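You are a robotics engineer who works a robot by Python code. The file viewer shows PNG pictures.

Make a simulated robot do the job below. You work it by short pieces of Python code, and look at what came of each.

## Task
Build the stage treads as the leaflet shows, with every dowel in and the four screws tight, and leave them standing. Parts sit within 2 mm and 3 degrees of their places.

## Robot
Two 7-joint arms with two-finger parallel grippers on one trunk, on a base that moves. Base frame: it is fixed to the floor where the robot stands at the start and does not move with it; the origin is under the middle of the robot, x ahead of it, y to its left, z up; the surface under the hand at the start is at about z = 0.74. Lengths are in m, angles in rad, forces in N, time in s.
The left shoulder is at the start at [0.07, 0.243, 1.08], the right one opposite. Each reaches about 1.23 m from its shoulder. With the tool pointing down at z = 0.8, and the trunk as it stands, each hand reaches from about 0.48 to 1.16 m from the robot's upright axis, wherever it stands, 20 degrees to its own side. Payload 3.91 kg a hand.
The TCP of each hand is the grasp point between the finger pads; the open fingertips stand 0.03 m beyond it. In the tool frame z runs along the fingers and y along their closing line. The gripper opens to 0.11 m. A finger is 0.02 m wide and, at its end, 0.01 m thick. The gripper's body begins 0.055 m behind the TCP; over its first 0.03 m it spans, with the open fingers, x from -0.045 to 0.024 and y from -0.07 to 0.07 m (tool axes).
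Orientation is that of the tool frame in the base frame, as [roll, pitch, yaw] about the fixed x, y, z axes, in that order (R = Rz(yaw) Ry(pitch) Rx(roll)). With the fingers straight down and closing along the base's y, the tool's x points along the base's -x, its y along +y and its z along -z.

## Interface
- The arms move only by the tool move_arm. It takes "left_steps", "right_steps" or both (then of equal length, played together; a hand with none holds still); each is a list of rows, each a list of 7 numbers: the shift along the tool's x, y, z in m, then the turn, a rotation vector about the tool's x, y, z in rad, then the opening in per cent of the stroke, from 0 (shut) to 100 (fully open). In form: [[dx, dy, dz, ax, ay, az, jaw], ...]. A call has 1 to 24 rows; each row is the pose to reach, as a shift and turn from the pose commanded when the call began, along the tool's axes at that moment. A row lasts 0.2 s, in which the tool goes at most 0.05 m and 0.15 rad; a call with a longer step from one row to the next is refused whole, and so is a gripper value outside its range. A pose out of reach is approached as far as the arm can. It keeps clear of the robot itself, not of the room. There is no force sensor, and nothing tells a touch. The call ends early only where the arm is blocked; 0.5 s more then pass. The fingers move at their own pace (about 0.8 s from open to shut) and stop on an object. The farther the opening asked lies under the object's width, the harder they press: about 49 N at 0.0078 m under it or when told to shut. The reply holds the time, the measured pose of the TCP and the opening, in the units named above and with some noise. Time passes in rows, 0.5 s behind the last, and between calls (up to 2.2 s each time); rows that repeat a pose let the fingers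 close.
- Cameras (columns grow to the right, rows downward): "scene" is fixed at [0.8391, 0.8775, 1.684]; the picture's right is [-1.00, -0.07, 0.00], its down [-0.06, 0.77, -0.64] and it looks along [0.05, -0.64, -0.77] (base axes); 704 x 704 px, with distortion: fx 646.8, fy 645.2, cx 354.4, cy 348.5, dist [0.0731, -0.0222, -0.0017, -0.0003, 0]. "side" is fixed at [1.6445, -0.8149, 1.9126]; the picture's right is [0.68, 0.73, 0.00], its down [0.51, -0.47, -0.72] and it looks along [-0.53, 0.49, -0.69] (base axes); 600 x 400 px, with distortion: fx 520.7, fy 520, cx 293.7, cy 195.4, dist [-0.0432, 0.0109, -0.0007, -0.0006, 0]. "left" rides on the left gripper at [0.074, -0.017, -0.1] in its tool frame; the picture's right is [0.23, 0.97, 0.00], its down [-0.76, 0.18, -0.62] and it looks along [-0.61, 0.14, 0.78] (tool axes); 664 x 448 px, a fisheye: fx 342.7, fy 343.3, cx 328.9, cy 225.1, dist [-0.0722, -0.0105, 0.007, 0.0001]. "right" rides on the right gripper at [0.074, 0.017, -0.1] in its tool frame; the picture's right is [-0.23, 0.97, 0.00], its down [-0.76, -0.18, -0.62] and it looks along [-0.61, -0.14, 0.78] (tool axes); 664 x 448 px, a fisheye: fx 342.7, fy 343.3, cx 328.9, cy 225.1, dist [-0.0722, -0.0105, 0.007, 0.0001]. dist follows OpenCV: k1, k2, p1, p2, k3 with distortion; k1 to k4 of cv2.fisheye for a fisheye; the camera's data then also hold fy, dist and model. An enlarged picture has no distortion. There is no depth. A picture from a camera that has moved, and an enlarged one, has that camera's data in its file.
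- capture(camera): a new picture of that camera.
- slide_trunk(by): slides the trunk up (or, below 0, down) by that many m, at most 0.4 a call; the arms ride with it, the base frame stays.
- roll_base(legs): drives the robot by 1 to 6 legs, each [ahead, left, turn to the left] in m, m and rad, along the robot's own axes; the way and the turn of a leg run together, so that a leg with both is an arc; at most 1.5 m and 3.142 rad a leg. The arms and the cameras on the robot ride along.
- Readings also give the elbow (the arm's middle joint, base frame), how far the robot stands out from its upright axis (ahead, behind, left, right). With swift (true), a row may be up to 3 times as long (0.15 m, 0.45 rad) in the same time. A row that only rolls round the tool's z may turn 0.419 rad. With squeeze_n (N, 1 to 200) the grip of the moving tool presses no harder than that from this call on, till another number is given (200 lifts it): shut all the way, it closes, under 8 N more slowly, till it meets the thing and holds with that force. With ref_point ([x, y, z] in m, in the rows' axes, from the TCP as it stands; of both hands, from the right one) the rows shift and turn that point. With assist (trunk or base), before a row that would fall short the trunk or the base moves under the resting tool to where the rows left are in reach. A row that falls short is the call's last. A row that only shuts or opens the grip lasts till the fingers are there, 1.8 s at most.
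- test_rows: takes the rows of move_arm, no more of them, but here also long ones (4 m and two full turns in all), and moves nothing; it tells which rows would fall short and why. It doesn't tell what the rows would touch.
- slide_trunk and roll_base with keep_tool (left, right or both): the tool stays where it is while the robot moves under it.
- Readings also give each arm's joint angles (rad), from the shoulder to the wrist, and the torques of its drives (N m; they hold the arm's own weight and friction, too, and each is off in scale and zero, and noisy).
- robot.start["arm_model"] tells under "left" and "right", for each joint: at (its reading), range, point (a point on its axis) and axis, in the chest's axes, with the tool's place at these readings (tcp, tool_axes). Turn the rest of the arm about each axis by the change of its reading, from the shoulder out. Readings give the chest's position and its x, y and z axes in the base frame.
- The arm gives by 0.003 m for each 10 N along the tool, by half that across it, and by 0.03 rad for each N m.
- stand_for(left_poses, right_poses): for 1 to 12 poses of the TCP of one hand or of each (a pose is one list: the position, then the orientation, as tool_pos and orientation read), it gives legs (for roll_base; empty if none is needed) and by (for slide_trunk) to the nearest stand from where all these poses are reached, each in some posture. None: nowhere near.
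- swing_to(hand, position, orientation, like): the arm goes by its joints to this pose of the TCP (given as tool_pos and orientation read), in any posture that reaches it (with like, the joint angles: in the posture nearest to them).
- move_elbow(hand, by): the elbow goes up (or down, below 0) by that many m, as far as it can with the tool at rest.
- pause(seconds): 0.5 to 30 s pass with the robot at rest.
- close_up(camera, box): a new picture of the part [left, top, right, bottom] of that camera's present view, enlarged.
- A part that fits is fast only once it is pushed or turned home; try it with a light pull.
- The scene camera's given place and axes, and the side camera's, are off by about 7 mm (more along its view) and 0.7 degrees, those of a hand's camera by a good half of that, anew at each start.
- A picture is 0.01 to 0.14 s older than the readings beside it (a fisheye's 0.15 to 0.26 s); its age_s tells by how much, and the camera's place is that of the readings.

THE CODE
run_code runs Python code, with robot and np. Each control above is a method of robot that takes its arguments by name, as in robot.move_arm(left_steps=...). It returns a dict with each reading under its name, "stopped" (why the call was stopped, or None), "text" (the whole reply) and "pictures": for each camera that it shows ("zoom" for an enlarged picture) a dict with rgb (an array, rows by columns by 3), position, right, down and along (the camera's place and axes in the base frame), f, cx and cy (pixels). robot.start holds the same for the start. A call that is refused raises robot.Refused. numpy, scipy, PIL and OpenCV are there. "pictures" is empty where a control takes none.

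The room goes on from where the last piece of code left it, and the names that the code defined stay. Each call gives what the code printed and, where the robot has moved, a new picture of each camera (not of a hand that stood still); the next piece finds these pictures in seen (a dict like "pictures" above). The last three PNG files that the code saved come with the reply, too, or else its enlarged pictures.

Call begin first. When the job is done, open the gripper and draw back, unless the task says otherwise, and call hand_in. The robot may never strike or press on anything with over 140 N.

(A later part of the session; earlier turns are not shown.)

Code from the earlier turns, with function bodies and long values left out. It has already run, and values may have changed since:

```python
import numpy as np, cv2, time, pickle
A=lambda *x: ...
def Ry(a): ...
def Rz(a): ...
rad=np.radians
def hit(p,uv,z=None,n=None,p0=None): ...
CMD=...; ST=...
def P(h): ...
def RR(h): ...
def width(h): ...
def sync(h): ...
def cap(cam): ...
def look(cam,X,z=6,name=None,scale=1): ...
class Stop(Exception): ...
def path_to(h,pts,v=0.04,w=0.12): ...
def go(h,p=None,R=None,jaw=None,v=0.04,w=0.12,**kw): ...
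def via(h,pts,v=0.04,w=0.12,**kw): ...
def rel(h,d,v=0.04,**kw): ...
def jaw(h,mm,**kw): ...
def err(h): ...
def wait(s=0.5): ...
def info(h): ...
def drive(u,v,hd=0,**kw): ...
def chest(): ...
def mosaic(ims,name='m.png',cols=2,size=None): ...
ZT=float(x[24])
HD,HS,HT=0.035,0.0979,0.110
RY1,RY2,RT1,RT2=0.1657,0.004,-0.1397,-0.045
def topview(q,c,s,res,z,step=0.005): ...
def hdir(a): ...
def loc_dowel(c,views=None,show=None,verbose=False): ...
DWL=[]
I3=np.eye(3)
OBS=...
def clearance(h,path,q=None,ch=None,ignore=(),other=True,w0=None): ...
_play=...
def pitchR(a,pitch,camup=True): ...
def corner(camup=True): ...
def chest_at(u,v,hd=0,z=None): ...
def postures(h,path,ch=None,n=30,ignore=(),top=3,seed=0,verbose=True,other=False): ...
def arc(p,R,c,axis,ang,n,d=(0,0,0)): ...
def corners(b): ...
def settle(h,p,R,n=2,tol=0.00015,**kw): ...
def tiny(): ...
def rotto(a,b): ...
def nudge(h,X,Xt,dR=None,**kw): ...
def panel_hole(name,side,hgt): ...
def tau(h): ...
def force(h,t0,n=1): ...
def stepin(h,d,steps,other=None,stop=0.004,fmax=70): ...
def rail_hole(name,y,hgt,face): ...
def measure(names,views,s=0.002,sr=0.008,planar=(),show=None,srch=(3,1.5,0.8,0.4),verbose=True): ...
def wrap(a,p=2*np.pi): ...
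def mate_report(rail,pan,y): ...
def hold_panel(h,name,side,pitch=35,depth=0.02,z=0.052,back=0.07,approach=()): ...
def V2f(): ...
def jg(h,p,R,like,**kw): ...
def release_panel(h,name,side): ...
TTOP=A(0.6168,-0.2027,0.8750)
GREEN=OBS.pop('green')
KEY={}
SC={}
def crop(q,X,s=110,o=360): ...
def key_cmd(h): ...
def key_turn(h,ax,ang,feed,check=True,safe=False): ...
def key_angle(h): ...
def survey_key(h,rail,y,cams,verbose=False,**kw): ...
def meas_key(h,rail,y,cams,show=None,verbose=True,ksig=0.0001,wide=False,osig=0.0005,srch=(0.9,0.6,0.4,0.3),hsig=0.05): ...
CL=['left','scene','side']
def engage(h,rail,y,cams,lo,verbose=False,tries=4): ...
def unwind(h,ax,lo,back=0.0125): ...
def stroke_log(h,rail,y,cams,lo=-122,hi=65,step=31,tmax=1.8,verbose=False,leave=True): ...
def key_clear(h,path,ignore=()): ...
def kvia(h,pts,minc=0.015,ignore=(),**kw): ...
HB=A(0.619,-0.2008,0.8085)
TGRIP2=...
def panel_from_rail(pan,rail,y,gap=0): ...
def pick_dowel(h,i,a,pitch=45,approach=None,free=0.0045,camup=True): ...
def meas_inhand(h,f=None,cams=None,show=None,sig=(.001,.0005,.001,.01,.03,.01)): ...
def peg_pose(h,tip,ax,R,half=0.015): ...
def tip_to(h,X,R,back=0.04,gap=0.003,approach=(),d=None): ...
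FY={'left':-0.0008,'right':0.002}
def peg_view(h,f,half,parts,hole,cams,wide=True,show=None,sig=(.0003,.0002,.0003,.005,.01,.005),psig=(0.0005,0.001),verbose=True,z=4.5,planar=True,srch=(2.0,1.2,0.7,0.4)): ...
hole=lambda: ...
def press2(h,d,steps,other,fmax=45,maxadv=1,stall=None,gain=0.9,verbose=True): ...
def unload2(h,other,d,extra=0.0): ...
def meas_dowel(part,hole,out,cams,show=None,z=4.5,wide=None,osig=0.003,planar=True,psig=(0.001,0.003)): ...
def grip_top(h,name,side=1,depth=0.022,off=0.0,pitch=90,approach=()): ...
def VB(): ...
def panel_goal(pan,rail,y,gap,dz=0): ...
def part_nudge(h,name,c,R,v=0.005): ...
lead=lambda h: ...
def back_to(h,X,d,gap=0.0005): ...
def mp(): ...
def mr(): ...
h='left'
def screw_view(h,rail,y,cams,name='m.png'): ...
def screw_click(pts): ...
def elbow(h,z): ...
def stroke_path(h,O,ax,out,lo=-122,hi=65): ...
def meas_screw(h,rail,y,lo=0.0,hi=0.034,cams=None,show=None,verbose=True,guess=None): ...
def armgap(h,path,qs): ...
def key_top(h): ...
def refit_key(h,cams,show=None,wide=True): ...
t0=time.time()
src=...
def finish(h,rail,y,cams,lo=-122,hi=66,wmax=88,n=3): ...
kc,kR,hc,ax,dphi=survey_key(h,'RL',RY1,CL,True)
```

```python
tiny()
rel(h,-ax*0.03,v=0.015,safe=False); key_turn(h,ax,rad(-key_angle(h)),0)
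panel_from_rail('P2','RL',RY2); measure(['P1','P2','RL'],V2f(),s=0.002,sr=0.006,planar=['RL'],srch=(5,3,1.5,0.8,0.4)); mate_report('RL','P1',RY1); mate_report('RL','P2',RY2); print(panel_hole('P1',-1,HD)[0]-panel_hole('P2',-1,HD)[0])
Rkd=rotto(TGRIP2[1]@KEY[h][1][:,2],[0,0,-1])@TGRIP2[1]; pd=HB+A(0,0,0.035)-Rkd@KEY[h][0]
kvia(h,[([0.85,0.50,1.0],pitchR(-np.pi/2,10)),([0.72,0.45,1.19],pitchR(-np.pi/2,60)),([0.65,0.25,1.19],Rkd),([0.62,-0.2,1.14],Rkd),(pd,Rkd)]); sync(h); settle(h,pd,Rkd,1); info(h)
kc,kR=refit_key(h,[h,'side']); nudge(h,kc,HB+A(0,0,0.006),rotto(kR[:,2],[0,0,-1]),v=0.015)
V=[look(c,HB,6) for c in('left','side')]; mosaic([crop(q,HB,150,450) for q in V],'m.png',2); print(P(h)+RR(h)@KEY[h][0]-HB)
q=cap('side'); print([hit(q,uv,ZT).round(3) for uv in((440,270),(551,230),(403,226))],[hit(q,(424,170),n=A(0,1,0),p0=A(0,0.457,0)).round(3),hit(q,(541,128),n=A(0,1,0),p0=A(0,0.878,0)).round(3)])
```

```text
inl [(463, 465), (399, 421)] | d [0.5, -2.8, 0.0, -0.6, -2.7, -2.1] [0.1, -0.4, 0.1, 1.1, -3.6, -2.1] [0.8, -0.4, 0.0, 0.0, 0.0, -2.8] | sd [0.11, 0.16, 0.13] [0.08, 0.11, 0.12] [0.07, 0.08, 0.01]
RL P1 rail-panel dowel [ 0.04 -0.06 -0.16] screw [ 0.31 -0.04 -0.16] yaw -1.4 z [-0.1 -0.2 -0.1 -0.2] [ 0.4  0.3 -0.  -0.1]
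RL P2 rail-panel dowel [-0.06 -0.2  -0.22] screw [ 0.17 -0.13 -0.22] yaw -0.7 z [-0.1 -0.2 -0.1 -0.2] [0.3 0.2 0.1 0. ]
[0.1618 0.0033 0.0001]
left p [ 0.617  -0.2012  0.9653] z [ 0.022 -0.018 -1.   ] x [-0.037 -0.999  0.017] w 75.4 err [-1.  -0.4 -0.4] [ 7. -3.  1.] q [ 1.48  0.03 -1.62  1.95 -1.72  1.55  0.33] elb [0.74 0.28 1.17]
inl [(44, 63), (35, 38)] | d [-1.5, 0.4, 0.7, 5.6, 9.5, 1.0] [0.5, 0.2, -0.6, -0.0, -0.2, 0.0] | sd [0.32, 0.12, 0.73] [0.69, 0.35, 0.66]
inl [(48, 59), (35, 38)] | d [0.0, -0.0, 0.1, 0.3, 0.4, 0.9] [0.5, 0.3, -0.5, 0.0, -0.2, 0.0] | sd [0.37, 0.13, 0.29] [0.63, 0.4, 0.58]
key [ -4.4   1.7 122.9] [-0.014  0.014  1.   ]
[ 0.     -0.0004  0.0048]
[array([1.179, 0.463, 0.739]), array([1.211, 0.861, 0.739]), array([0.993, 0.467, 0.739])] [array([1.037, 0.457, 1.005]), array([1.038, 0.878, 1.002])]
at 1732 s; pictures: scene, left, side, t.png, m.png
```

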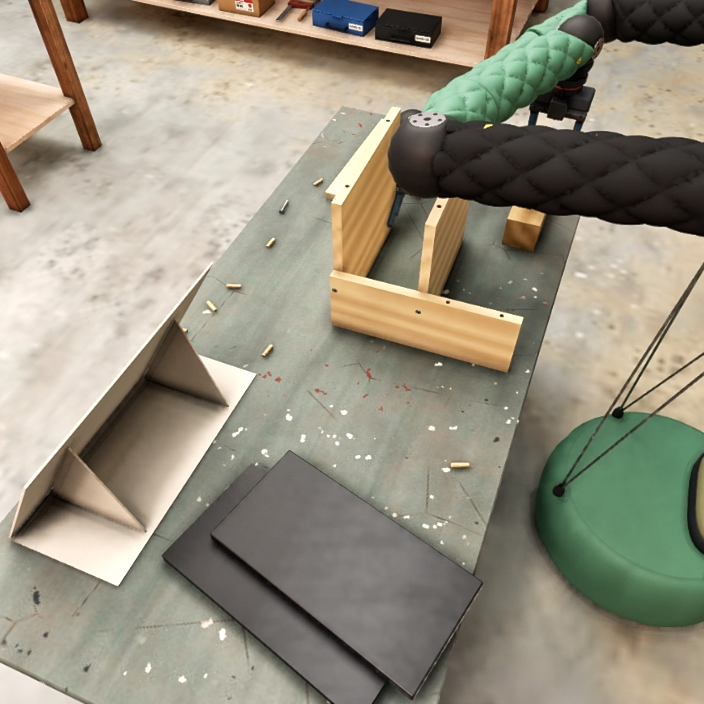

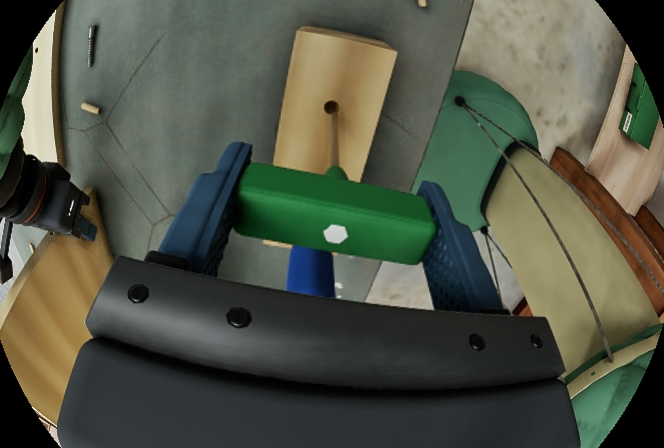

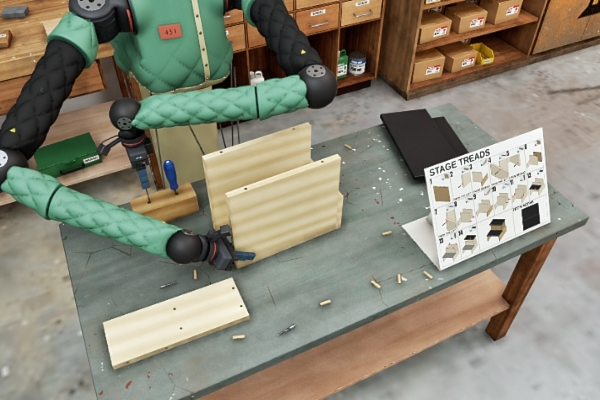

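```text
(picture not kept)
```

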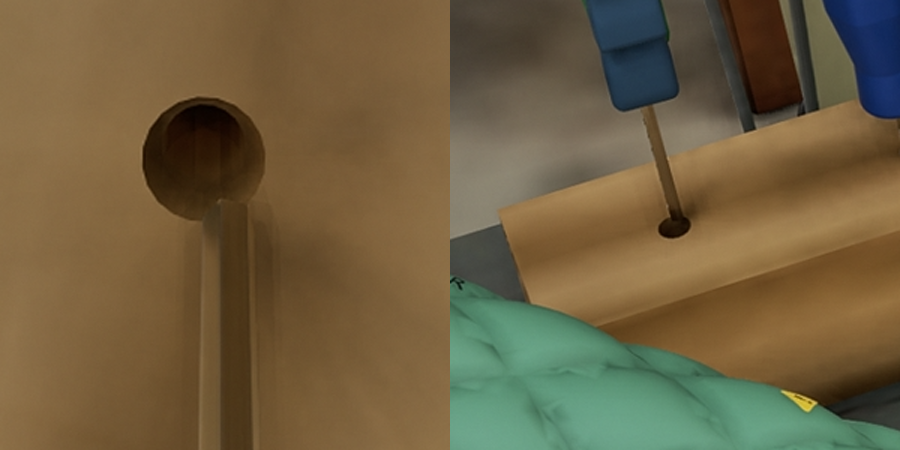

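```python
tiny()
rel(h,[0.001,-0.0028,0],safe=False); d=(P(h)+RR(h)@KEY[h][0])[2]-(0.8709-0.1233+0.0005)
adv,lag=stepin(h,[0,0,-1],[0.005,0.004,0.005,0.01,0.015,0.015,d-0.054],stop=0.005,fmax=10)
if adv>d-0.005:
    jaw(h,105,safe=False); wait(0.5); rel(h,[0,0,0.09],v=0.02,safe=False); OBS['green']=GREEN
    q=look(h,TTOP,2.2); q2=look('side',TTOP,6); mosaic([topview(q,TTOP,0.1,0.0002,0.8755),topview(q2,TTOP,0.1,0.0002,0.8755)],'m.png',2)
    via(h,[([0.62,-0.2,1.10],None,20),([0.65,0.2,1.15],None),([0.80,0.42,1.12],None)])
    release_panel('right','P1',-1); info(h); info('right')
# leaflet: leaning board, ribs as one wedge-like box, flat foot
a=np.arctan2(1.179-1.037,1.005-ZT); OBS['leaflet']=(A(1.108,0.668,0.872),Ry(-a),(0.012,0.424,0.305)); OBS['leafbase']=(A(1.088,0.668,ZT+0.003),I3,(0.19,0.425,0.006))
OBS['ribs']=(A(1.07,0.67,0.84),I3,(0.09,0.27,0.2)); OBS['ribs2']=(A(1.06,0.67,0.765),I3,(0.11,0.27,0.05))
print(corners(OBS['leaflet']).round(3)[:2])
```

```text
cmd:adv 5.0:4.8(4N) 9.0:9.3(3N) 14.0:12.8(1N) 24.0:22.8(1N) 39.0:38.3(-0N) 54.0:53.0(1N) 65.9:65.7(1N) lateral [ 0.2 -0.7  0. ]
left p [0.7956 0.4221 1.1202] z [ 0.011 -0.022 -1.   ] x [-0.035 -0.999  0.022] w 21.9 err [-4.4  2.1  0.2] [-1. -1.  3.] q [ 1.49  1.16 -1.29  2.07 -1.5   1.74 -0.68] elb [0.46 0.79 1.22]
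right p [ 0.9113 -0.0831  0.8097] z [-0.027  0.82  -0.572] x [-0.017  0.572  0.82 ] w 40.4 err [-0.1  1.2 -1.3] [5. 3. 2.] q [ 1.14  0.85 -1.54  1.62 -0.9   0.79 -1.34] elb [ 0.55 -0.56  1.07]
[[1.175 0.456 0.735]
 [1.031 0.456 1.004]]
at 1748 s; pictures: scene, right, left, side, t.png, m.png
```

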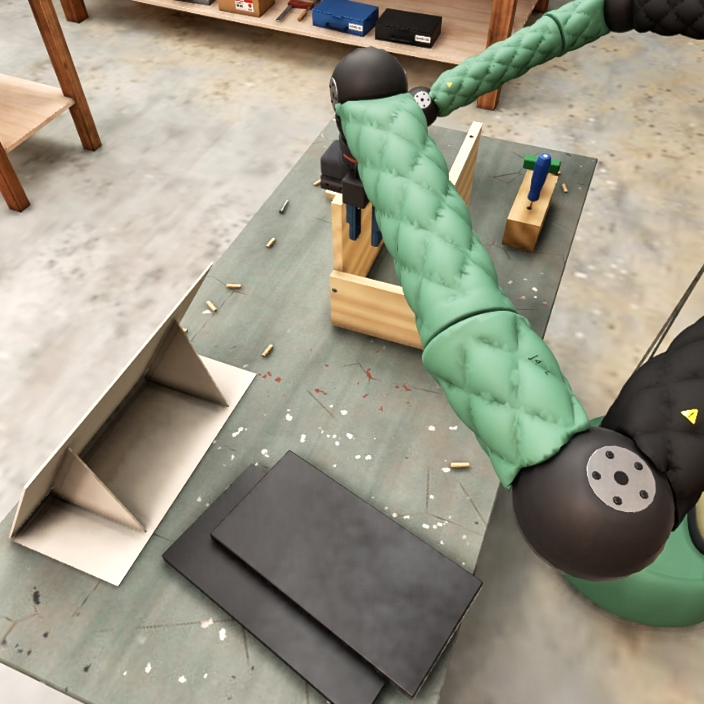

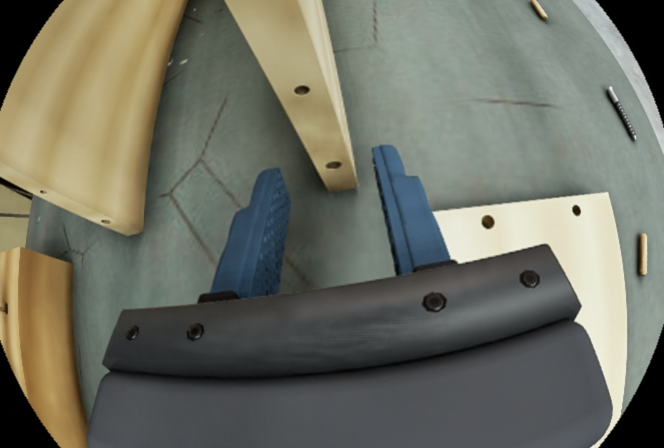

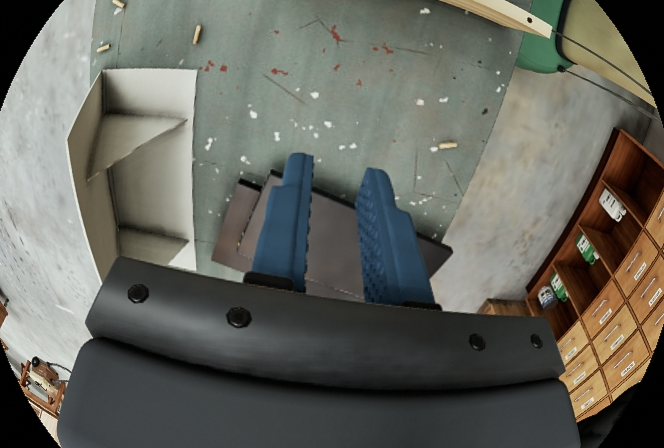

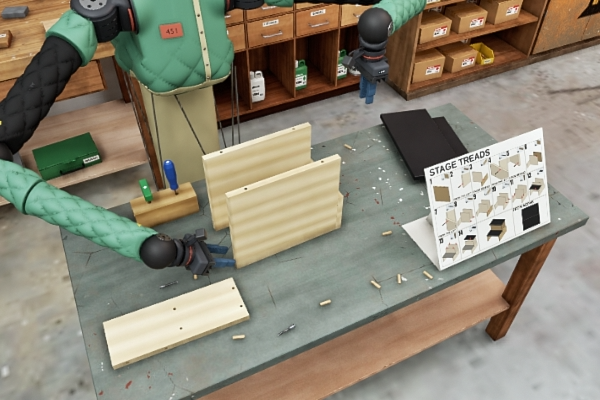

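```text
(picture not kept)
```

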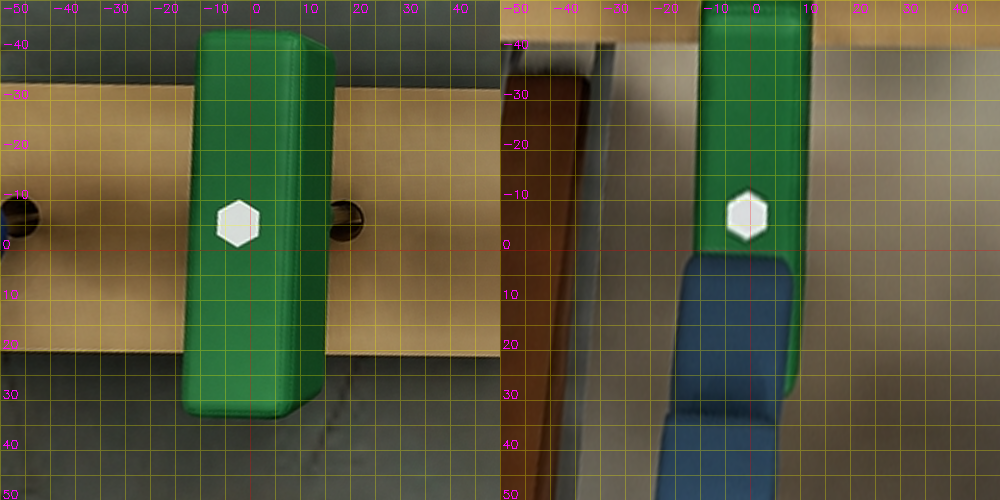

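```python
tiny()
TMARK=A(0.6225,-0.201,0.8755)
def pick_path(i,a,pitch,camup):
    x=DWL[i]; a=x[2]+np.round((rad(a)-x[2])/np.pi)*np.pi; R=pitchR(a,pitch,camup); pg=A(x[0],x[1],ZT)-hdir(a)*(0.005 if pitch<85 else 0.0096*(1 if camup else -1))-R@corner(camup)
    return [(pg+A(0,0,z),R,18) for z in(0.2,0.1,0.05,0.002)]
for i,a,pitch,cu in((9,84,90,False),(9,84,90,True),(0,9,90,False),(0,9,75,True),(1,-30,90,False),(1,-30,60,True),(2,20,90,False)):
    for b in((0.13,0.07),(0.15,0.0),(0.15,0.2)):
        path=pick_path(i,a,pitch,cu); o=postures('left',path,chest_at(*b),top=1,n=8,verbose=False)
        if o:
            w,qs=clearance('left',path,o[0][1],chest_at(*b),other=False); print(i,pitch,cu,b,'%.2f'%o[0][0],o[0][2].round(2),{k:v[0] for k,v in w.items() if v[0]<0.03 and k[1]!='table'})
        else: print(i,pitch,cu,b,None)
```

```text
9 90 False (0.13, 0.07) 1.14 [ 1.52  0.77 -1.99  1.42 -1.54  1.11 -1.03] {('arm', 'leaflet'): -0.0003, ('hand', 'leaflet'): 0.0039, ('finger', 'leaflet'): 0.0261, ('finger', 'leafbase'): 0.0212}
9 90 False (0.15, 0.0) 1.14 [ 1.5   0.88 -1.96  1.44 -1.56  1.12 -1.1 ] {('arm', 'leaflet'): -0.0003, ('hand', 'leaflet'): 0.0039, ('finger', 'leaflet'): 0.0261, ('finger', 'leafbase'): 0.0212}
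9 90 False (0.15, 0.2) 1.14 [ 1.55  0.64 -2.05  1.5  -1.55  1.08 -0.81] {('arm', 'leaflet'): -0.0003, ('hand', 'leaflet'): 0.0039, ('finger', 'leaflet'): 0.0261, ('finger', 'leafbase'): 0.0212}
9 90 True (0.13, 0.07) 1.21 [ 1.23  0.8  -1.54  1.44  1.36 -1.33 -1.02] {('arm', 'leaflet'): 0.016, ('hand', 'leaflet'): 0.0162}
9 90 True (0.15, 0.0) 1.20 [ 1.2   0.89 -1.5   1.46  1.36 -1.33 -1.09] {('arm', 'leaflet'): 0.016, ('hand', 'leaflet'): 0.0162}
9 90 True (0.15, 0.2) 1.18 [ 1.21  0.67 -1.51  1.51  1.29 -1.39 -0.82] {('arm', 'leaflet'): 0.0159, ('hand', 'leaflet'): 0.0162}
0 90 False (0.13, 0.07) 0.77 [ 1.47  0.29 -2.27  0.49  2.19 -1.16  0.26] {('arm', 'leaflet'): -0.0185, ('hand', 'leaflet'): 0.0231, ('finger', 'leaflet'): 0.0149, ('finger', 'leafbase'): 0.0146}
0 90 False (0.15, 0.0) 0.82 [ 1.49  0.4  -2.26  0.58  2.16 -1.13  0.23] {('arm', 'leaflet'): -0.0131, ('hand', 'leaflet'): 0.0231, ('finger', 'leaflet'): 0.0149, ('finger', 'leafbase'): 0.0146}
0 90 False (0.15, 0.2) 0.79 [ 1.39  0.31 -1.82  0.7  -1.45  1.25 -2.58] {('arm', 'leaflet'): -0.0346, ('hand', 'leaflet'): 0.0231, ('finger', 'leaflet'): 0.0149, ('finger', 'leafbase'): 0.0146}
0 75 True (0.13, 0.07) 0.92 [ 1.21  0.55 -1.39  0.95 -1.96  1.16  0.6 ] {('arm', 'leaflet'): -0.0281, ('hand', 'leaflet'): -0.0057, ('finger', 'leaflet'): 0.014, ('finger', 'leafbase'): 0.0151}
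0 75 True (0.15, 0.0) 0.95 [ 1.2   0.65 -1.38  0.99 -1.93  1.15  0.54] {('arm', 'leaflet'): -0.0242, ('hand', 'leaflet'): -0.0057, ('finger', 'leaflet'): 0.014, ('finger', 'leafbase'): 0.0151}
0 75 True (0.15, 0.2) 0.82 [ 1.22  0.47 -1.43  1.06 -2.03  1.21  0.8 ] {('arm', 'leaflet'): -0.0408, ('hand', 'leaflet'): -0.0057, ('finger', 'leaflet'): 0.014, ('finger', 'leafbase'): 0.0151, ('arm', 'ribs'): 0.0219}
1 90 False (0.13, 0.07) 1.28 [ 1.53  0.3  -2.26  0.76  2.09 -1.09 -0.2 ] {}
1 90 False (0.15, 0.0) None
1 90 False (0.15, 0.2) 1.06 [ 1.58  0.18 -2.33  0.83  2.14 -1.04 -0.03] {('arm', 'leaflet'): 0.0227}
1 60 True (0.13, 0.07) 1.13 [ 0.73  0.35 -0.41  1.2  -2.45  1.29 -0.31] {('arm', 'leaflet'): 0.0106, ('hand', 'leaflet'): 0.0169}
1 60 True (0.15, 0.0) 1.15 [ 0.67  0.4  -0.3   1.24 -2.44  1.33 -0.4 ] {('arm', 'leaflet'): 0.0137, ('hand', 'leaflet'): 0.0169}
1 60 True (0.15, 0.2) 1.03 [ 1.14  0.55 -1.39  1.28 -2.03  0.91  0.25] {('arm', 'leaflet'): -0.0148, ('hand', 'leaflet'): 0.0169}
2 90 False (0.13, 0.07) 1.52 [ 1.39  0.35 -1.79  0.82 -1.51  1.25 -2.32] {}
2 90 False (0.15, 0.0) 1.51 [ 1.5   0.44 -2.06  0.93 -1.29  1.12 -2.35] {}
2 90 False (0.15, 0.2) 1.44 [ 1.42  0.23 -1.87  0.86 -1.47  1.22 -2.16] {}
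at 1748 s; pictures: t.png
```

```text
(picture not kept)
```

```python
tiny()
def end_path(i,a,pitch):
    x=DWL[i]; a=x[2]+np.pi/2+np.round((rad(a)-x[2]-np.pi/2)/np.pi)*np.pi; R=pitchR(a,pitch); pg=A(x[0],x[1],ZT)-hdir(a)*0.003-R@corner()
    return [(pg+A(0,0,z),R,40) for z in(0.2,0.1,0.05,0.002)]
for i,a,pitch in((9,-6,50),(0,99,60),(0,99,70),(1,60,70),(1,60,80),(2,110,90),(2,-70,75)):
    for b,z in(((0.15,0.07),1.2),((0.15,0.2),1.2),((0.15,0.2),1.1)):
        path=end_path(i,a,pitch); ch=chest_at(*b,z=z); o=postures('left',path,ch,top=1,n=8,verbose=False)
        if o:
            w,qs=clearance('left',path,o[0][1],ch,other=False); print(i,pitch,b,z,'%.2f'%o[0][0],o[0][2].round(2),{k:v[0] for k,v in w.items() if v[0]<0.035 and k[1]!='table'})
        else: print(i,pitch,b,z,None)
print(chest()[0],ST['stands out'],ST['trunk travel left (down, up)'])
```

```text
9 50 (0.15, 0.07) 1.2 1.62 [ 0.75  0.96 -1.04  1.82  0.62 -0.99 -2.33] {('finger', 'leafbase'): 0.0182}
9 50 (0.15, 0.2) 1.2 1.57 [ 0.74  0.75 -1.01  1.84  0.48 -1.17 -2.26] {('finger', 'leafbase'): 0.0182}
9 50 (0.15, 0.2) 1.1 1.51 [ 1.17  0.87 -1.41  1.93 -2.47  1.14  1.09] {('finger', 'leafbase'): 0.0182}
0 60 (0.15, 0.07) 1.2 1.19 [ 1.57  0.24 -2.43  0.72 -1.34  1.32  2.2 ] {('finger', 'leaflet'): 0.0258, ('finger', 'leafbase'): 0.0253}
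0 60 (0.15, 0.2) 1.2 1.02 [ 1.56  0.08 -2.45  0.67 -1.27  1.38  2.28] {('arm', 'leaflet'): 0.0328, ('finger', 'leaflet'): 0.0258, ('finger', 'leafbase'): 0.0253}
0 60 (0.15, 0.2) 1.1 0.94 [ 1.71  0.12 -2.45  0.8  -1.24  1.43  2.29] {('arm', 'leaflet'): 0.0216, ('finger', 'leaflet'): 0.0258, ('finger', 'leafbase'): 0.0253}
0 70 (0.15, 0.07) 1.2 0.98 [ 1.6   0.29 -2.43  0.78 -1.2   1.21  2.15] {('arm', 'leaflet'): 0.0257, ('hand', 'leaflet'): 0.0309, ('finger', 'leaflet'): 0.0237, ('finger', 'leafbase'): 0.0236}
0 70 (0.15, 0.2) 1.2 0.82 [ 1.6   0.14 -2.45  0.76 -1.15  1.25  2.25] {('arm', 'leaflet'): 0.0069, ('hand', 'leaflet'): 0.0309, ('finger', 'leaflet'): 0.0237, ('finger', 'leafbase'): 0.0236}
0 70 (0.15, 0.2) 1.1 0.74 [ 1.74  0.18 -2.45  0.87 -1.12  1.31  2.26] {('arm', 'leaflet'): -0.0026, ('hand', 'leaflet'): 0.0309, ('finger', 'leaflet'): 0.0237, ('finger', 'leafbase'): 0.0236}
1 70 (0.15, 0.07) 1.2 1.55 [ 1.42  0.49 -1.79  1.12  1.21 -1.31 -1.35] {}
1 70 (0.15, 0.2) 1.2 1.33 [ 1.4   0.33 -1.76  1.06  1.2  -1.37 -1.26] {('arm', 'leaflet'): 0.0299}
1 70 (0.15, 0.2) 1.1 1.23 [ 1.52  0.36 -1.78  1.15  1.28 -1.45 -1.25] {('arm', 'leaflet'): 0.0248}
1 80 (0.15, 0.07) 1.2 1.38 [ 1.47  0.48 -1.89  1.05  1.49 -1.22 -1.47] {('arm', 'leaflet'): 0.0286}
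1 80 (0.15, 0.2) 1.2 1.22 [ 1.45  0.33 -1.85  1.01  1.46 -1.27 -1.36] {('arm', 'leaflet'): 0.0083}
1 80 (0.15, 0.2) 1.1 1.13 [ 1.57  0.37 -1.87  1.1   1.53 -1.35 -1.34] {('arm', 'leaflet'): 0.0015}
2 90 (0.15, 0.07) 1.2 1.35 [ 1.18  0.45 -1.28  1.05  1.21 -1.5  -0.66] {}
2 90 (0.15, 0.2) 1.2 1.24 [ 1.68  0.13 -2.45  0.99 -0.91  0.97  2.51] {}
2 90 (0.15, 0.2) 1.1 1.24 [ 1.81  0.17 -2.43  1.08 -0.89  1.04  2.52] {}
2 75 (0.15, 0.07) 1.2 1.34 [ 1.5   0.51 -1.95  1.11 -1.25  0.97 -0.73] {('arm', 'leaflet'): 0.0245}
2 75 (0.15, 0.2) 1.2 1.19 [ 1.23  0.38 -1.4   1.08 -1.73  1.23 -0.57] {('arm', 'leaflet'): 0.0054}
2 75 (0.15, 0.2) 1.1 1.16 [ 1.52  0.41 -1.77  1.16 -1.39  1.12 -0.52] {('arm', 'leaflet'): 0.0011}
[0.1445 0.0717 1.2269] [0.849, 0.27, 0.814, 0.71] [-0.673, 0.267]
at 1748 s; pictures: t.png
```

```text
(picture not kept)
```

```python
tiny()
src='''
def endR(x,a,pitch):
    a=x[2]+np.pi/2+np.round((rad(a)-x[2]-np.pi/2)/np.pi)*np.pi; return a,pitchR(a,pitch)
def touch_table(h,pg,R,over=0.0018):
    sync(h); settle(h,pg+A(0,0,0.012),R,2,tol=0.0005); rel(h,[0,0,-0.007],v=0.008,safe=False); t0=tau(h); p0=P(h); c0=CMD[h][0].copy()
    for n in range(1,12):
        go(h,c0-A(0,0,0.001*n),safe=False); lag=0.001*n-(p0-P(h))[2]; F=-force(h,t0)[2]
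        if lag>over and P(h)[2]<pg[2]+0.003: break
    print('touch dz %.1f lag %.1f F %.0f'%((P(h)[2]-pg[2])*1000,lag*1000,F),end=' ')
def grab_ends(h,i,a,pitch,approach=()):
    x=DWL[i]; a,R=endR(x,a,pitch); pg=A(x[0],x[1],ZT)-hdir(a)*(0.003 if pitch<85 else 0.0096)-R@corner()-R[:,1]*FY[h]
    via(h,list(approach)+[(pg+A(0,0,0.06),R,41),(pg+A(0,0,0.012),R)]); touch_table(h,pg,R); rel(h,[0,0,0.0025],safe=False)
    jaw(h,0,squeeze_n=20,safe=False); w=width(h); z=P(h)[2]-pg[2]; rel(h,[0,0,0.04],v=0.015,safe=False); print('grip %.1f %.1f z %.1f'%(w*1000,width(h)*1000,z*1000)); return z
def drop_ends(h,i,dest,a,pitch,approach=()):
    R=pitchR(rad(a),pitch); pg=A(dest[0],dest[1],ZT)-hdir(rad(a))*(0.003 if pitch<85 else 0.0096)-R@corner()-R[:,1]*FY[h]
    via(h,list(approach)+[(pg+A(0,0,0.06),R),(pg+A(0,0,0.012),R)]); touch_table(h,pg,R); rel(h,[0,0,0.001],safe=False); jaw(h,33,safe=False); jaw(h,42,safe=False,squeeze_n=200); rel(h,[0,0,0.05],v=0.015,safe=False)
    DWL[i]=A(dest[0],dest[1],wrap(rad(a)+np.pi/2,np.pi)); print()
'''
exec(src); open('/workdir/runs/start0/lib3.py','a').write(src)
for i in(9,0,1,2,3,4):
    try: x=loc_dowel(DWL[i]); print(i,x,(x[:2]-DWL[i][:2])*1000); DWL[i]=x
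    except Stop as e: print(i,e)
via('right',[([0.91,-0.2,0.9],None),([0.88,-0.3,1.05],None)]); drive(0.15,0.02)
a,R=endR(DWL[9],-6,50); jg(h,[0.86,0.41,1.08],R,A(0.9,1.2,-1.2,2.0,0.7,-0.9,-2.3)); info(h)
grab_ends(h,9,-6,50,approach=[([0.93,0.40,0.9],R)]); info(h)
```

```text
9 [0.997  0.4045 1.4541] [-0.123   0.1461]
0 [1.1799 0.4195 0.1866] [-0.0264 -0.0061]
1 [ 1.1543  0.3397 -0.5234] [ 0.1619 -0.104 ]
2 [1.1407 0.272  0.3546] [0.0114 0.0448]
3 [1.1303 0.12   1.4942] [-0.1916  0.1758]
4 [ 1.1223 -0.1238  1.247 ] [-0.1037  0.0902]
base [ 0.1548  0.023  -0.0038]
posture differs [ 2.1   1.32 -2.16  2.22  1.06 -0.96 -2.18] [ 1.12  1.34 -1.07  2.22  1.04 -1.17 -2.32]
left p [0.8612 0.4126 1.079 ] z [ 0.642 -0.079 -0.762] x [ 0.757 -0.093  0.647] w 21.9 err [ 1.2  2.6 -1. ] [-1. -6. -5.] q [ 2.1   1.32 -2.16  2.22  1.06 -0.96 -2.18] elb [0.38 0.78 1.29]
touch dz 1.0 lag 2.6 F 9 grip 29.5 29.1 z 1.0
left p [0.9848 0.4068 0.8082] z [ 0.639 -0.072 -0.766] x [ 0.761 -0.09   0.643] w 29.1 err [2.2 2.  0.2] [ 4. -0.  0.] q [ 1.58  1.04 -2.1   1.81  0.65 -0.63 -1.9 ] elb [0.53 0.71 1.21]
at 1770 s; pictures: scene, right, left, side, t.png
```

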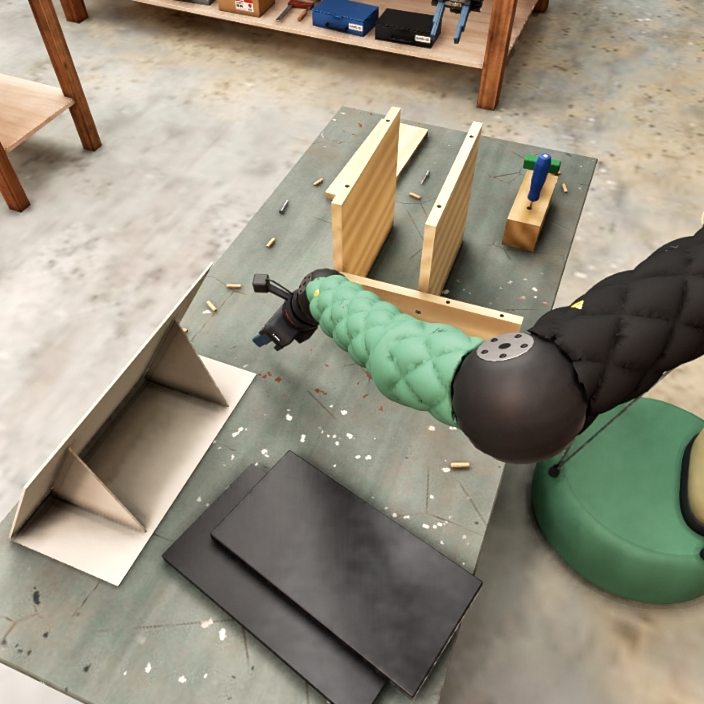

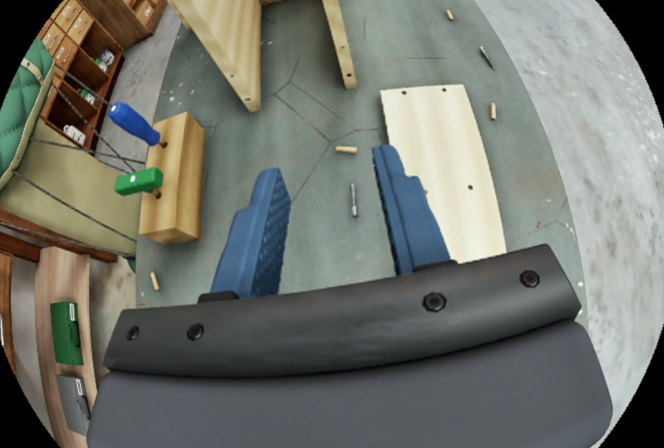

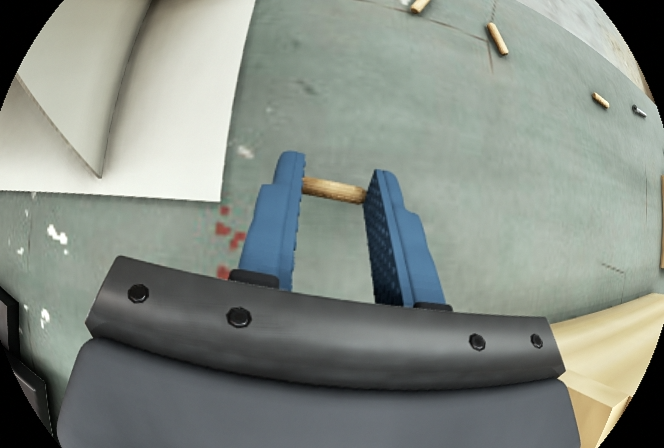

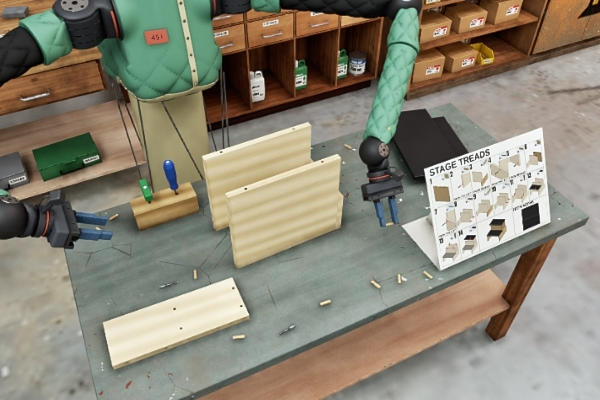

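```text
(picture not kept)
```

```python
tiny()
Rd=pitchR(rad(80),70)
drop_ends(h,9,(0.70,0.545),80,70,approach=[([0.90,0.42,0.86],None),([0.76,0.50,0.86],Rd)]); info(h)
a,R=endR(DWL[1],60,70)
grab_ends(h,1,60,70,approach=[([0.80,0.46,0.95],Rd),([1.0,0.36,0.99],R),([1.13,0.33,0.93],R)]); info(h)
drop_ends(h,1,(0.70,0.49),80,70,approach=[([1.13,0.33,0.93],None),([1.0,0.36,0.99],None),([0.80,0.46,0.95],Rd)]); info(h)
```

```text
touch dz 3.5 lag 9.8 F 13 
left p [0.6994 0.5415 0.8192] z [ 0.06   0.334 -0.941] x [0.17  0.925 0.339] w 42.1 err [-1.   0.2  3.3] [ 1. -3. -5.] q [ 1.42  1.42 -1.91  2.17  0.98 -1.4  -0.86] elb [0.34 0.79 1.2 ]
touch dz 1.6 lag 2.1 F 2 grip 29.3 29.3 z 3.1
left p [1.1521 0.3372 0.8152] z [ 0.168  0.287 -0.943] x [0.47  0.818 0.333] w 29.3 err [-0.4  2.9  2. ] [-5. -1. -1.] q [ 1.42  0.57 -1.77  1.14  1.22 -1.3  -1.4 ] elb [0.7  0.52 1.15]
touch dz 2.1 lag 8.3 F 15 
left p [0.6989 0.4842 0.8171] z [ 0.051  0.34  -0.939] x [0.166 0.924 0.344] w 41.7 err [-3.2 -1.6 -0.2] [ 1.  6. -0.] q [ 1.44  1.33 -1.93  2.21  0.99 -1.46 -0.73] elb [0.39 0.77 1.19]
at 1813 s; pictures: scene, left, side, t.png
```

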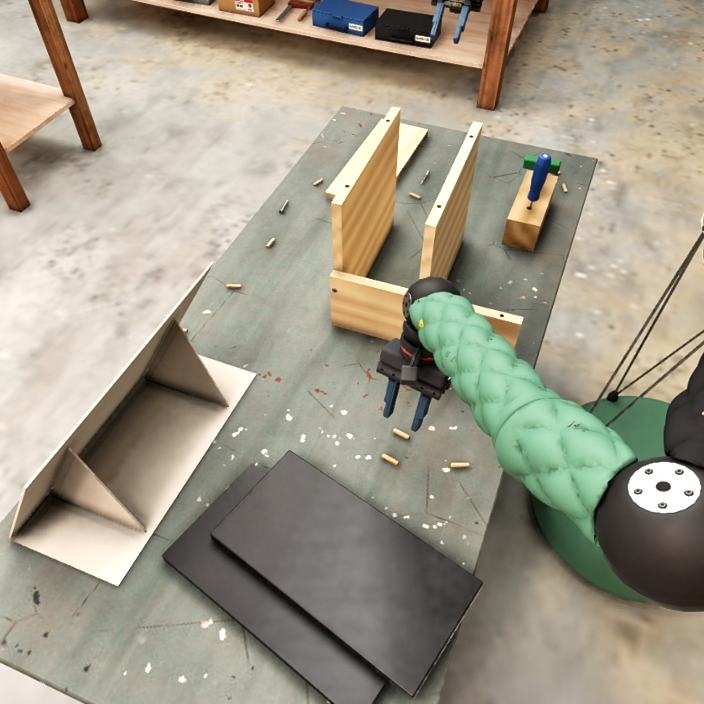

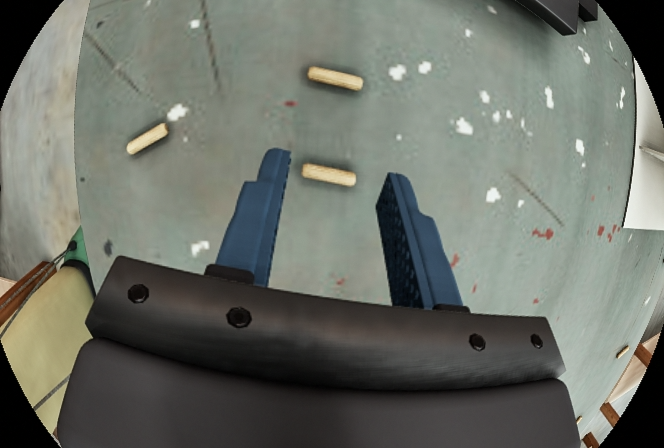

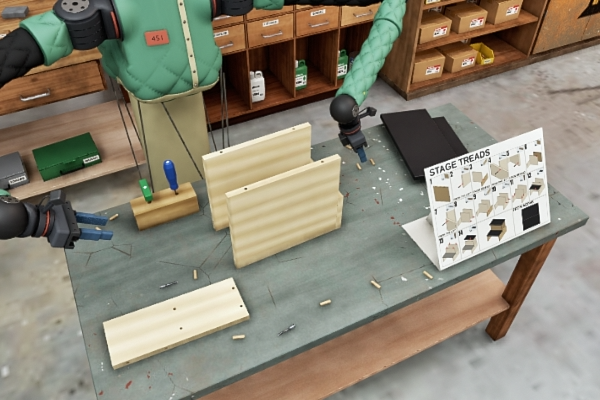

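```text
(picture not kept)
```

```python
tiny()
src='''
def touch_table(h,pg,R,over=0.0018):
    sync(h); settle(h,pg+A(0,0,0.012),R,2,tol=0.0005); rel(h,[0,0,-0.006],v=0.008,safe=False); t0=tau(h); p0=P(h); c0=CMD[h][0].copy()
    for n in range(1,13):
        go(h,c0-A(0,0,0.001*n),safe=False); lag=0.001*n-(p0-P(h))[2]; F=-force(h,t0)[2]
        if lag>over and (F>4.5 or lag>0.0035): break
    print('touch dz %.1f lag %.1f F %.0f'%((P(h)[2]-pg[2])*1000,lag*1000,F),end=' ')
'''
exec(src); open('/workdir/runs/start0/lib3.py','a').write(src)
a,R=endR(DWL[2],110,90)
grab_ends(h,2,110,90,approach=[([0.80,0.46,0.95],Rd),([1.0,0.35,1.0],R),([1.13,0.28,0.95],R)]); info(h)
drop_ends(h,2,(0.79,0.545),80,90,approach=[([1.13,0.28,0.95],None),([1.0,0.35,1.0],None),([0.82,0.46,0.95],pitchR(rad(80),90))]); info(h)
a,R=endR(DWL[0],99,60)
path=path_to(h,[([0.82,0.46,0.95],Rd),([1.0,0.38,1.0],R),([1.15,0.38,0.96],R)]+[s[:2] for s in end_path(0,99,60)[1:]]); w,qs=clearance(h,path); print({k:v for k,v in w.items() if v[0]<0.04},qs[-1].round(2),len(path))
```

```text
touch dz 0.3 lag 2.6 F 8 grip 29.3 29.3 z 1.5
left p [1.1384 0.2726 0.8087] z [-0.002  0.001 -1.   ] x [-0.339  0.941  0.002] w 29.3 err [-4.   1.   0.1] [-0.  4. -7.] q [ 1.38  0.53 -1.68  1.08  1.52 -1.31 -0.66] elb [0.7  0.5  1.14]
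touch dz -0.0 lag 2.4 F 8 
left p [0.7925 0.547  0.8166] z [ 0.003  0.003 -1.   ] x [0.173 0.985 0.003] w 42.2 err [ 2.7  0.1 -2. ] [-2. -3. -2.] q [ 1.34  1.35 -1.73  1.91  1.38 -1.22 -1.14] elb [0.38 0.78 1.19]
{('finger', 'table'): (0.0015, 21), ('finger', 'leaflet'): (0.0247, 21), ('finger', 'leafbase'): (0.0242, 21)} [ 1.33  0.36 -1.73  0.63  1.17 -1.51 -1.01] 22
at 1840 s; pictures: scene, left, side, t.png
```

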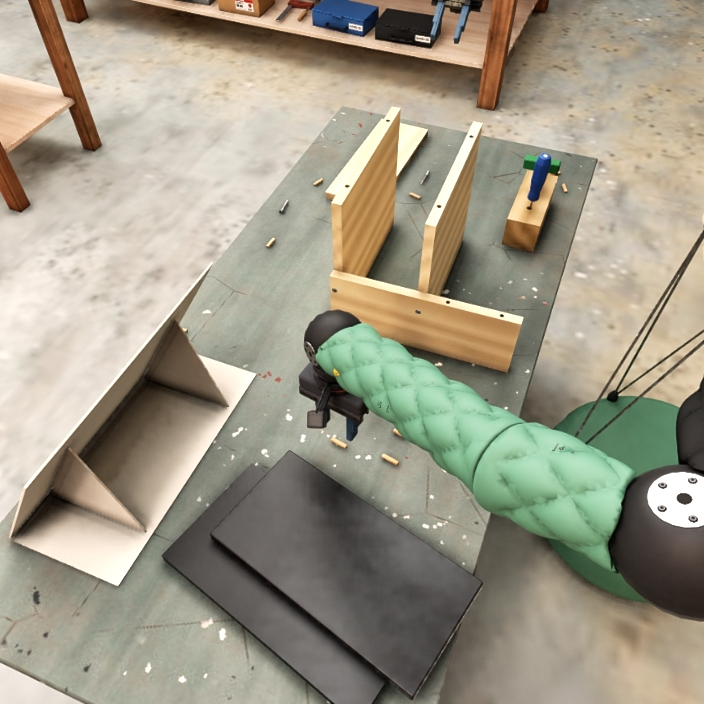

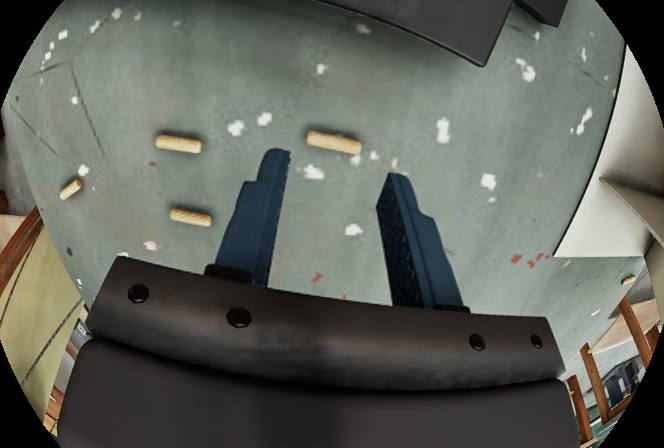

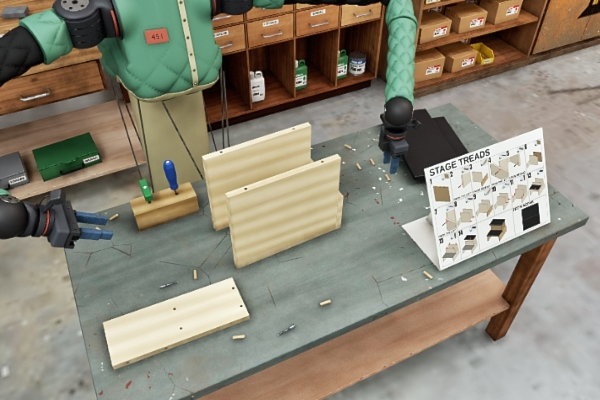

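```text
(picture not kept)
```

```python
tiny()
via(h,[([0.82,0.46,0.95],Rd),([1.0,0.38,1.0],R),([1.15,0.38,0.96],R)]); info(h)
grab_ends(h,0,99,60,approach=[([1.175,0.40,0.9],R)]); info(h)
drop_ends(h,0,(0.79,0.49),80,70,approach=[([1.175,0.39,0.9],None),([1.15,0.38,0.96],None),([1.0,0.38,1.0],None),([0.82,0.46,0.95],Rd)]); info(h)
```

```text
left p [1.1519 0.3758 0.9602] z [-0.099  0.491 -0.865] x [-0.164  0.85   0.501] w 42.2 err [ 1.9 -4.2  0.2] [1. 4. 6.] q [ 1.51  0.53 -1.65  1.05  1.18 -1.79 -0.87] elb [0.71 0.5  1.2 ]
touch dz -0.1 lag 1.9 F 5 grip 29.4 29.4 z 1.5
left p [1.1823 0.4117 0.8085] z [-0.097  0.495 -0.863] x [-0.163  0.848  0.505] w 29.4 err [ 0.   1.4 -1.5] [ 4. -6. -5.] q [ 1.37  0.42 -1.68  0.75  1.13 -1.58 -0.98] elb [0.72 0.45 1.12]
touch dz 1.3 lag 2.8 F 6 
left p [0.7905 0.4847 0.8216] z [ 0.061  0.343 -0.937] x [0.165 0.923 0.349] w 42.4 err [ 0.4 -3.   1.4] [ 4. -4. -2.] q [ 1.41  1.22 -1.84  2.04  1.04 -1.46 -0.81] elb [0.44 0.75 1.18]
at 1868 s; pictures: scene, left, side, t.png
```

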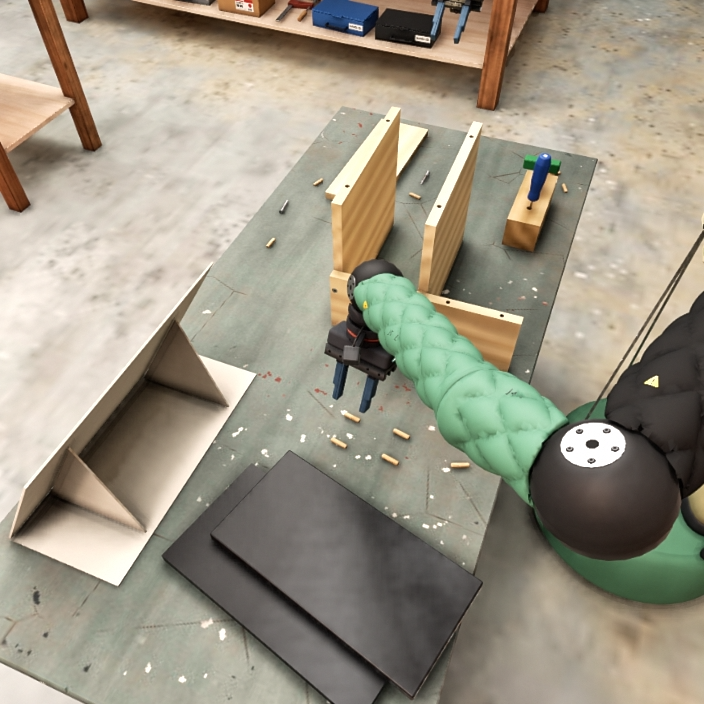

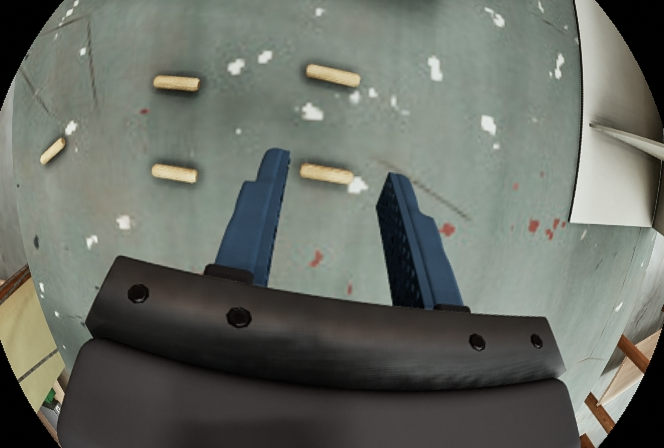

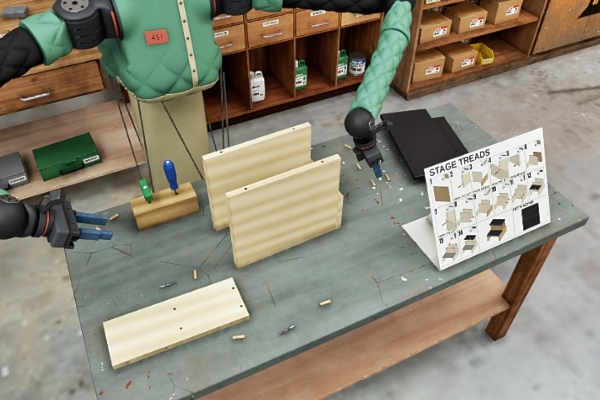

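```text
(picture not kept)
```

```python
tiny()
via(h,[([0.80,0.50,0.98],None)]); drive(0.13,0.10)
jg(h,[0.86,0.47,1.02],pitchR(-np.pi/2,35),A(1.0,1.2,-1.2,1.7,-0.8,1.2,-1.4)); info(h)
measure(['P1','P2','RL'],V2f(),s=0.002,sr=0.006,planar=['RL'])
hold_panel('left','P1',1,pitch=20,z=0.17)
hold_panel('right','P2',-1,approach=[([0.78,-0.17,0.98],pitchR(np.pi/2,35))])
print(rail_hole('RL',RY2,HS,1))
```

```text
base [ 0.1273  0.097  -0.0038]
left p [0.8591 0.4685 1.0178] z [-0.002 -0.819 -0.574] x [-0.002 -0.574  0.819] w 42.4 err [-0.9 -1.5 -2.2] [-0. -1. -3.] q [ 1.37  1.26 -1.51  1.78 -0.72  1.08 -1.36] elb [0.4  0.84 1.19]
inl [(414, 416), (410, 436)] | d [0.1, -0.2, 0.0, -0.2, 0.1, 0.7] [-0.0, -0.2, -0.0, 0.0, -0.1, 0.6] [-0.1, -0.2, 0.0, 0.0, 0.0, 0.7] | sd [0.1, 0.15, 0.13] [0.08, 0.1, 0.12] [0.08, 0.08, 0.01]
left p [0.903  0.2552 0.9088] z [ 0.024 -0.94  -0.34 ] x [ 0.009 -0.34   0.94 ] w 17.9 err [0. 0. 0.] [0. 0. 0.] q [ 1.16  0.96 -1.48  1.72 -0.56  0.74 -1.51] elb [0.52 0.75 1.09]
right p [ 0.7487 -0.0299  0.7893] z [-0.016  0.822 -0.569] x [-0.014  0.569  0.822] w 18.2 err [0. 0. 0.] [0. 0. 0.] q [ 1.05  0.99 -1.59  1.98 -1.15  0.57 -1.13] elb [ 0.48 -0.58  1.06]
(array([0.7409, 0.2912, 0.8372]), array([ 0.022 , -0.9998,  0.0015]))
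at 1889 s; pictures: scene, right, left, side, t.png
```

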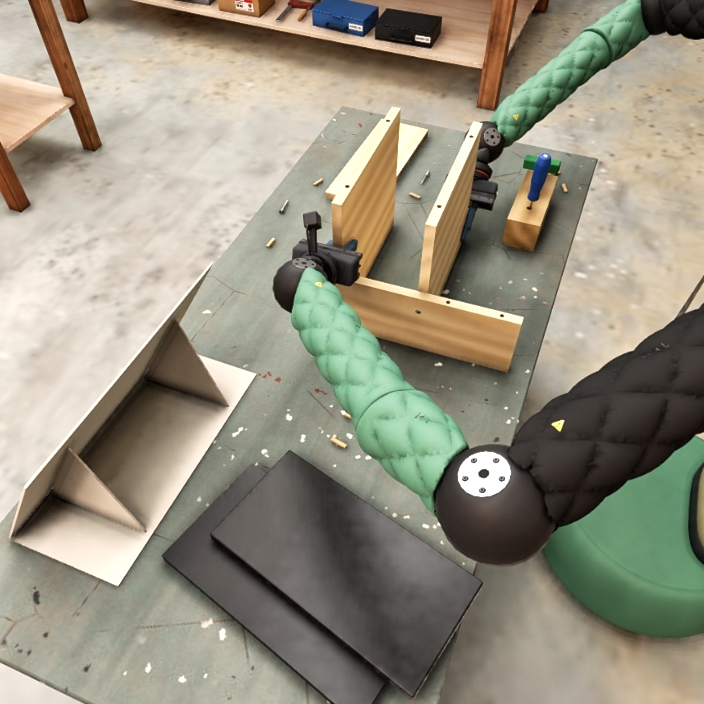

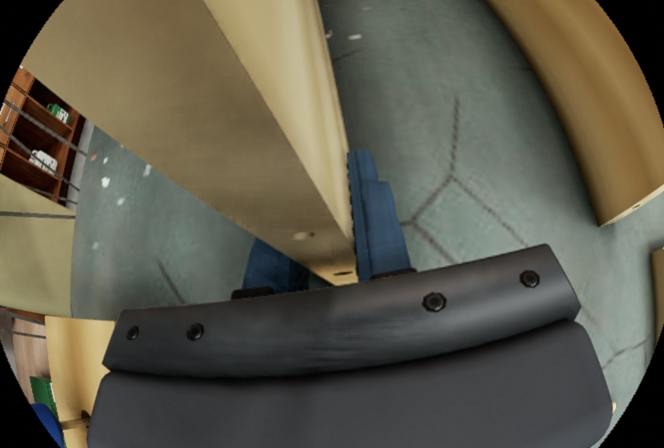

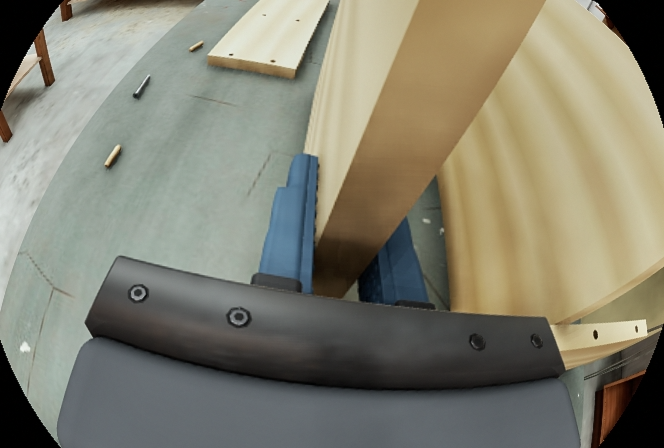

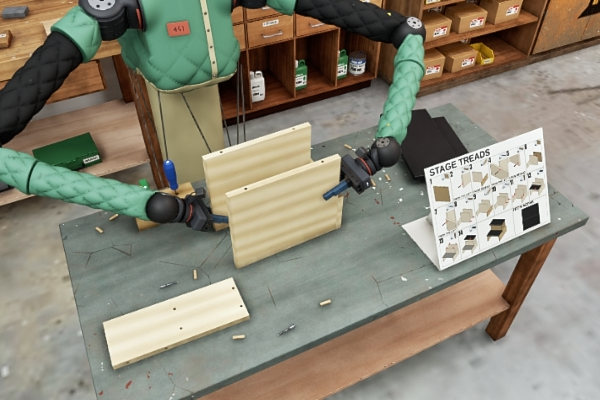

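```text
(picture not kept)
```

```python
tiny()
src='''
def move_frame(d,ang,hands=('left','right'),n=12,names=('P1','P2','RL')):
    c=(OBS['P1'][0]+OBS['P2'][0])/2; paths={hh:arc(CMD[hh][0],CMD[hh][1],c,[0,0,1],ang,n,d) for hh in hands}
    for hh in hands:
        w,qs=clearance(hh,paths[hh],ignore=list(names),other=False); bad={k:v for k,v in w.items() if v[0]<0.006}
        if bad: raise Stop(str(bad))
    _play(paths)
    for k in names: cc,R,dim=OBS[k]; OBS[k]=(c+Rz(ang)@(cc-c)+A(d),Rz(ang)@R,dim)
'''
exec(src); open('/workdir/runs/start0/lib3.py','a').write(src)
move_frame([0.045,0.105,0],-0.022); print(err('left'),err('right'))
sync('left'); sync('right'); go('left',safe=False); go('right',safe=False)
measure(['P1','P2','RL'],V2f(),s=0.004,sr=0.015,planar=['RL'],srch=(8,5,3,1.5,0.8,0.4),show='f.png'); mate_report('RL','P1',RY1); mate_report('RL','P2',RY2); print(rail_hole('RL',RY2,HS,1))
```

```text
(array([-1.131 ,  0.3342,  0.2   ]), array([-6.0014, -3.0306,  1.4734])) (array([-0.5729, -0.2463,  0.3   ]), array([-6.9937, -1.1825,  4.3599]))
inl [(381, 383), (320, 326)] | d [0.5, 0.2, 0.0, 0.3, -0.4, 3.2] [0.5, -0.4, 0.0, 0.1, -0.3, 3.5] [-0.0, -0.4, 0.0, 0.0, 0.0, 3.5] | sd [0.1, 0.2, 0.12] [0.08, 0.11, 0.1] [0.09, 0.11, 0.01]
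RL P1 rail-panel dowel [-0.06  0.03 -0.18] screw [ 0.23  0.05 -0.18] yaw -1.1 z [-0.1 -0.2 -0.1 -0.2] [ 0.4  0.3  0.  -0.1]
RL P2 rail-panel dowel [-0.09 -0.18 -0.24] screw [ 0.16 -0.11 -0.24] yaw -0.5 z [-0.1 -0.2 -0.1 -0.2] [0.2 0.2 0.1 0.1]
(array([0.7898, 0.3977, 0.8372]), array([ 0.0035, -1.    ,  0.0015]))
at 1893 s; pictures: scene, right, left, side, t.png, f.png
```

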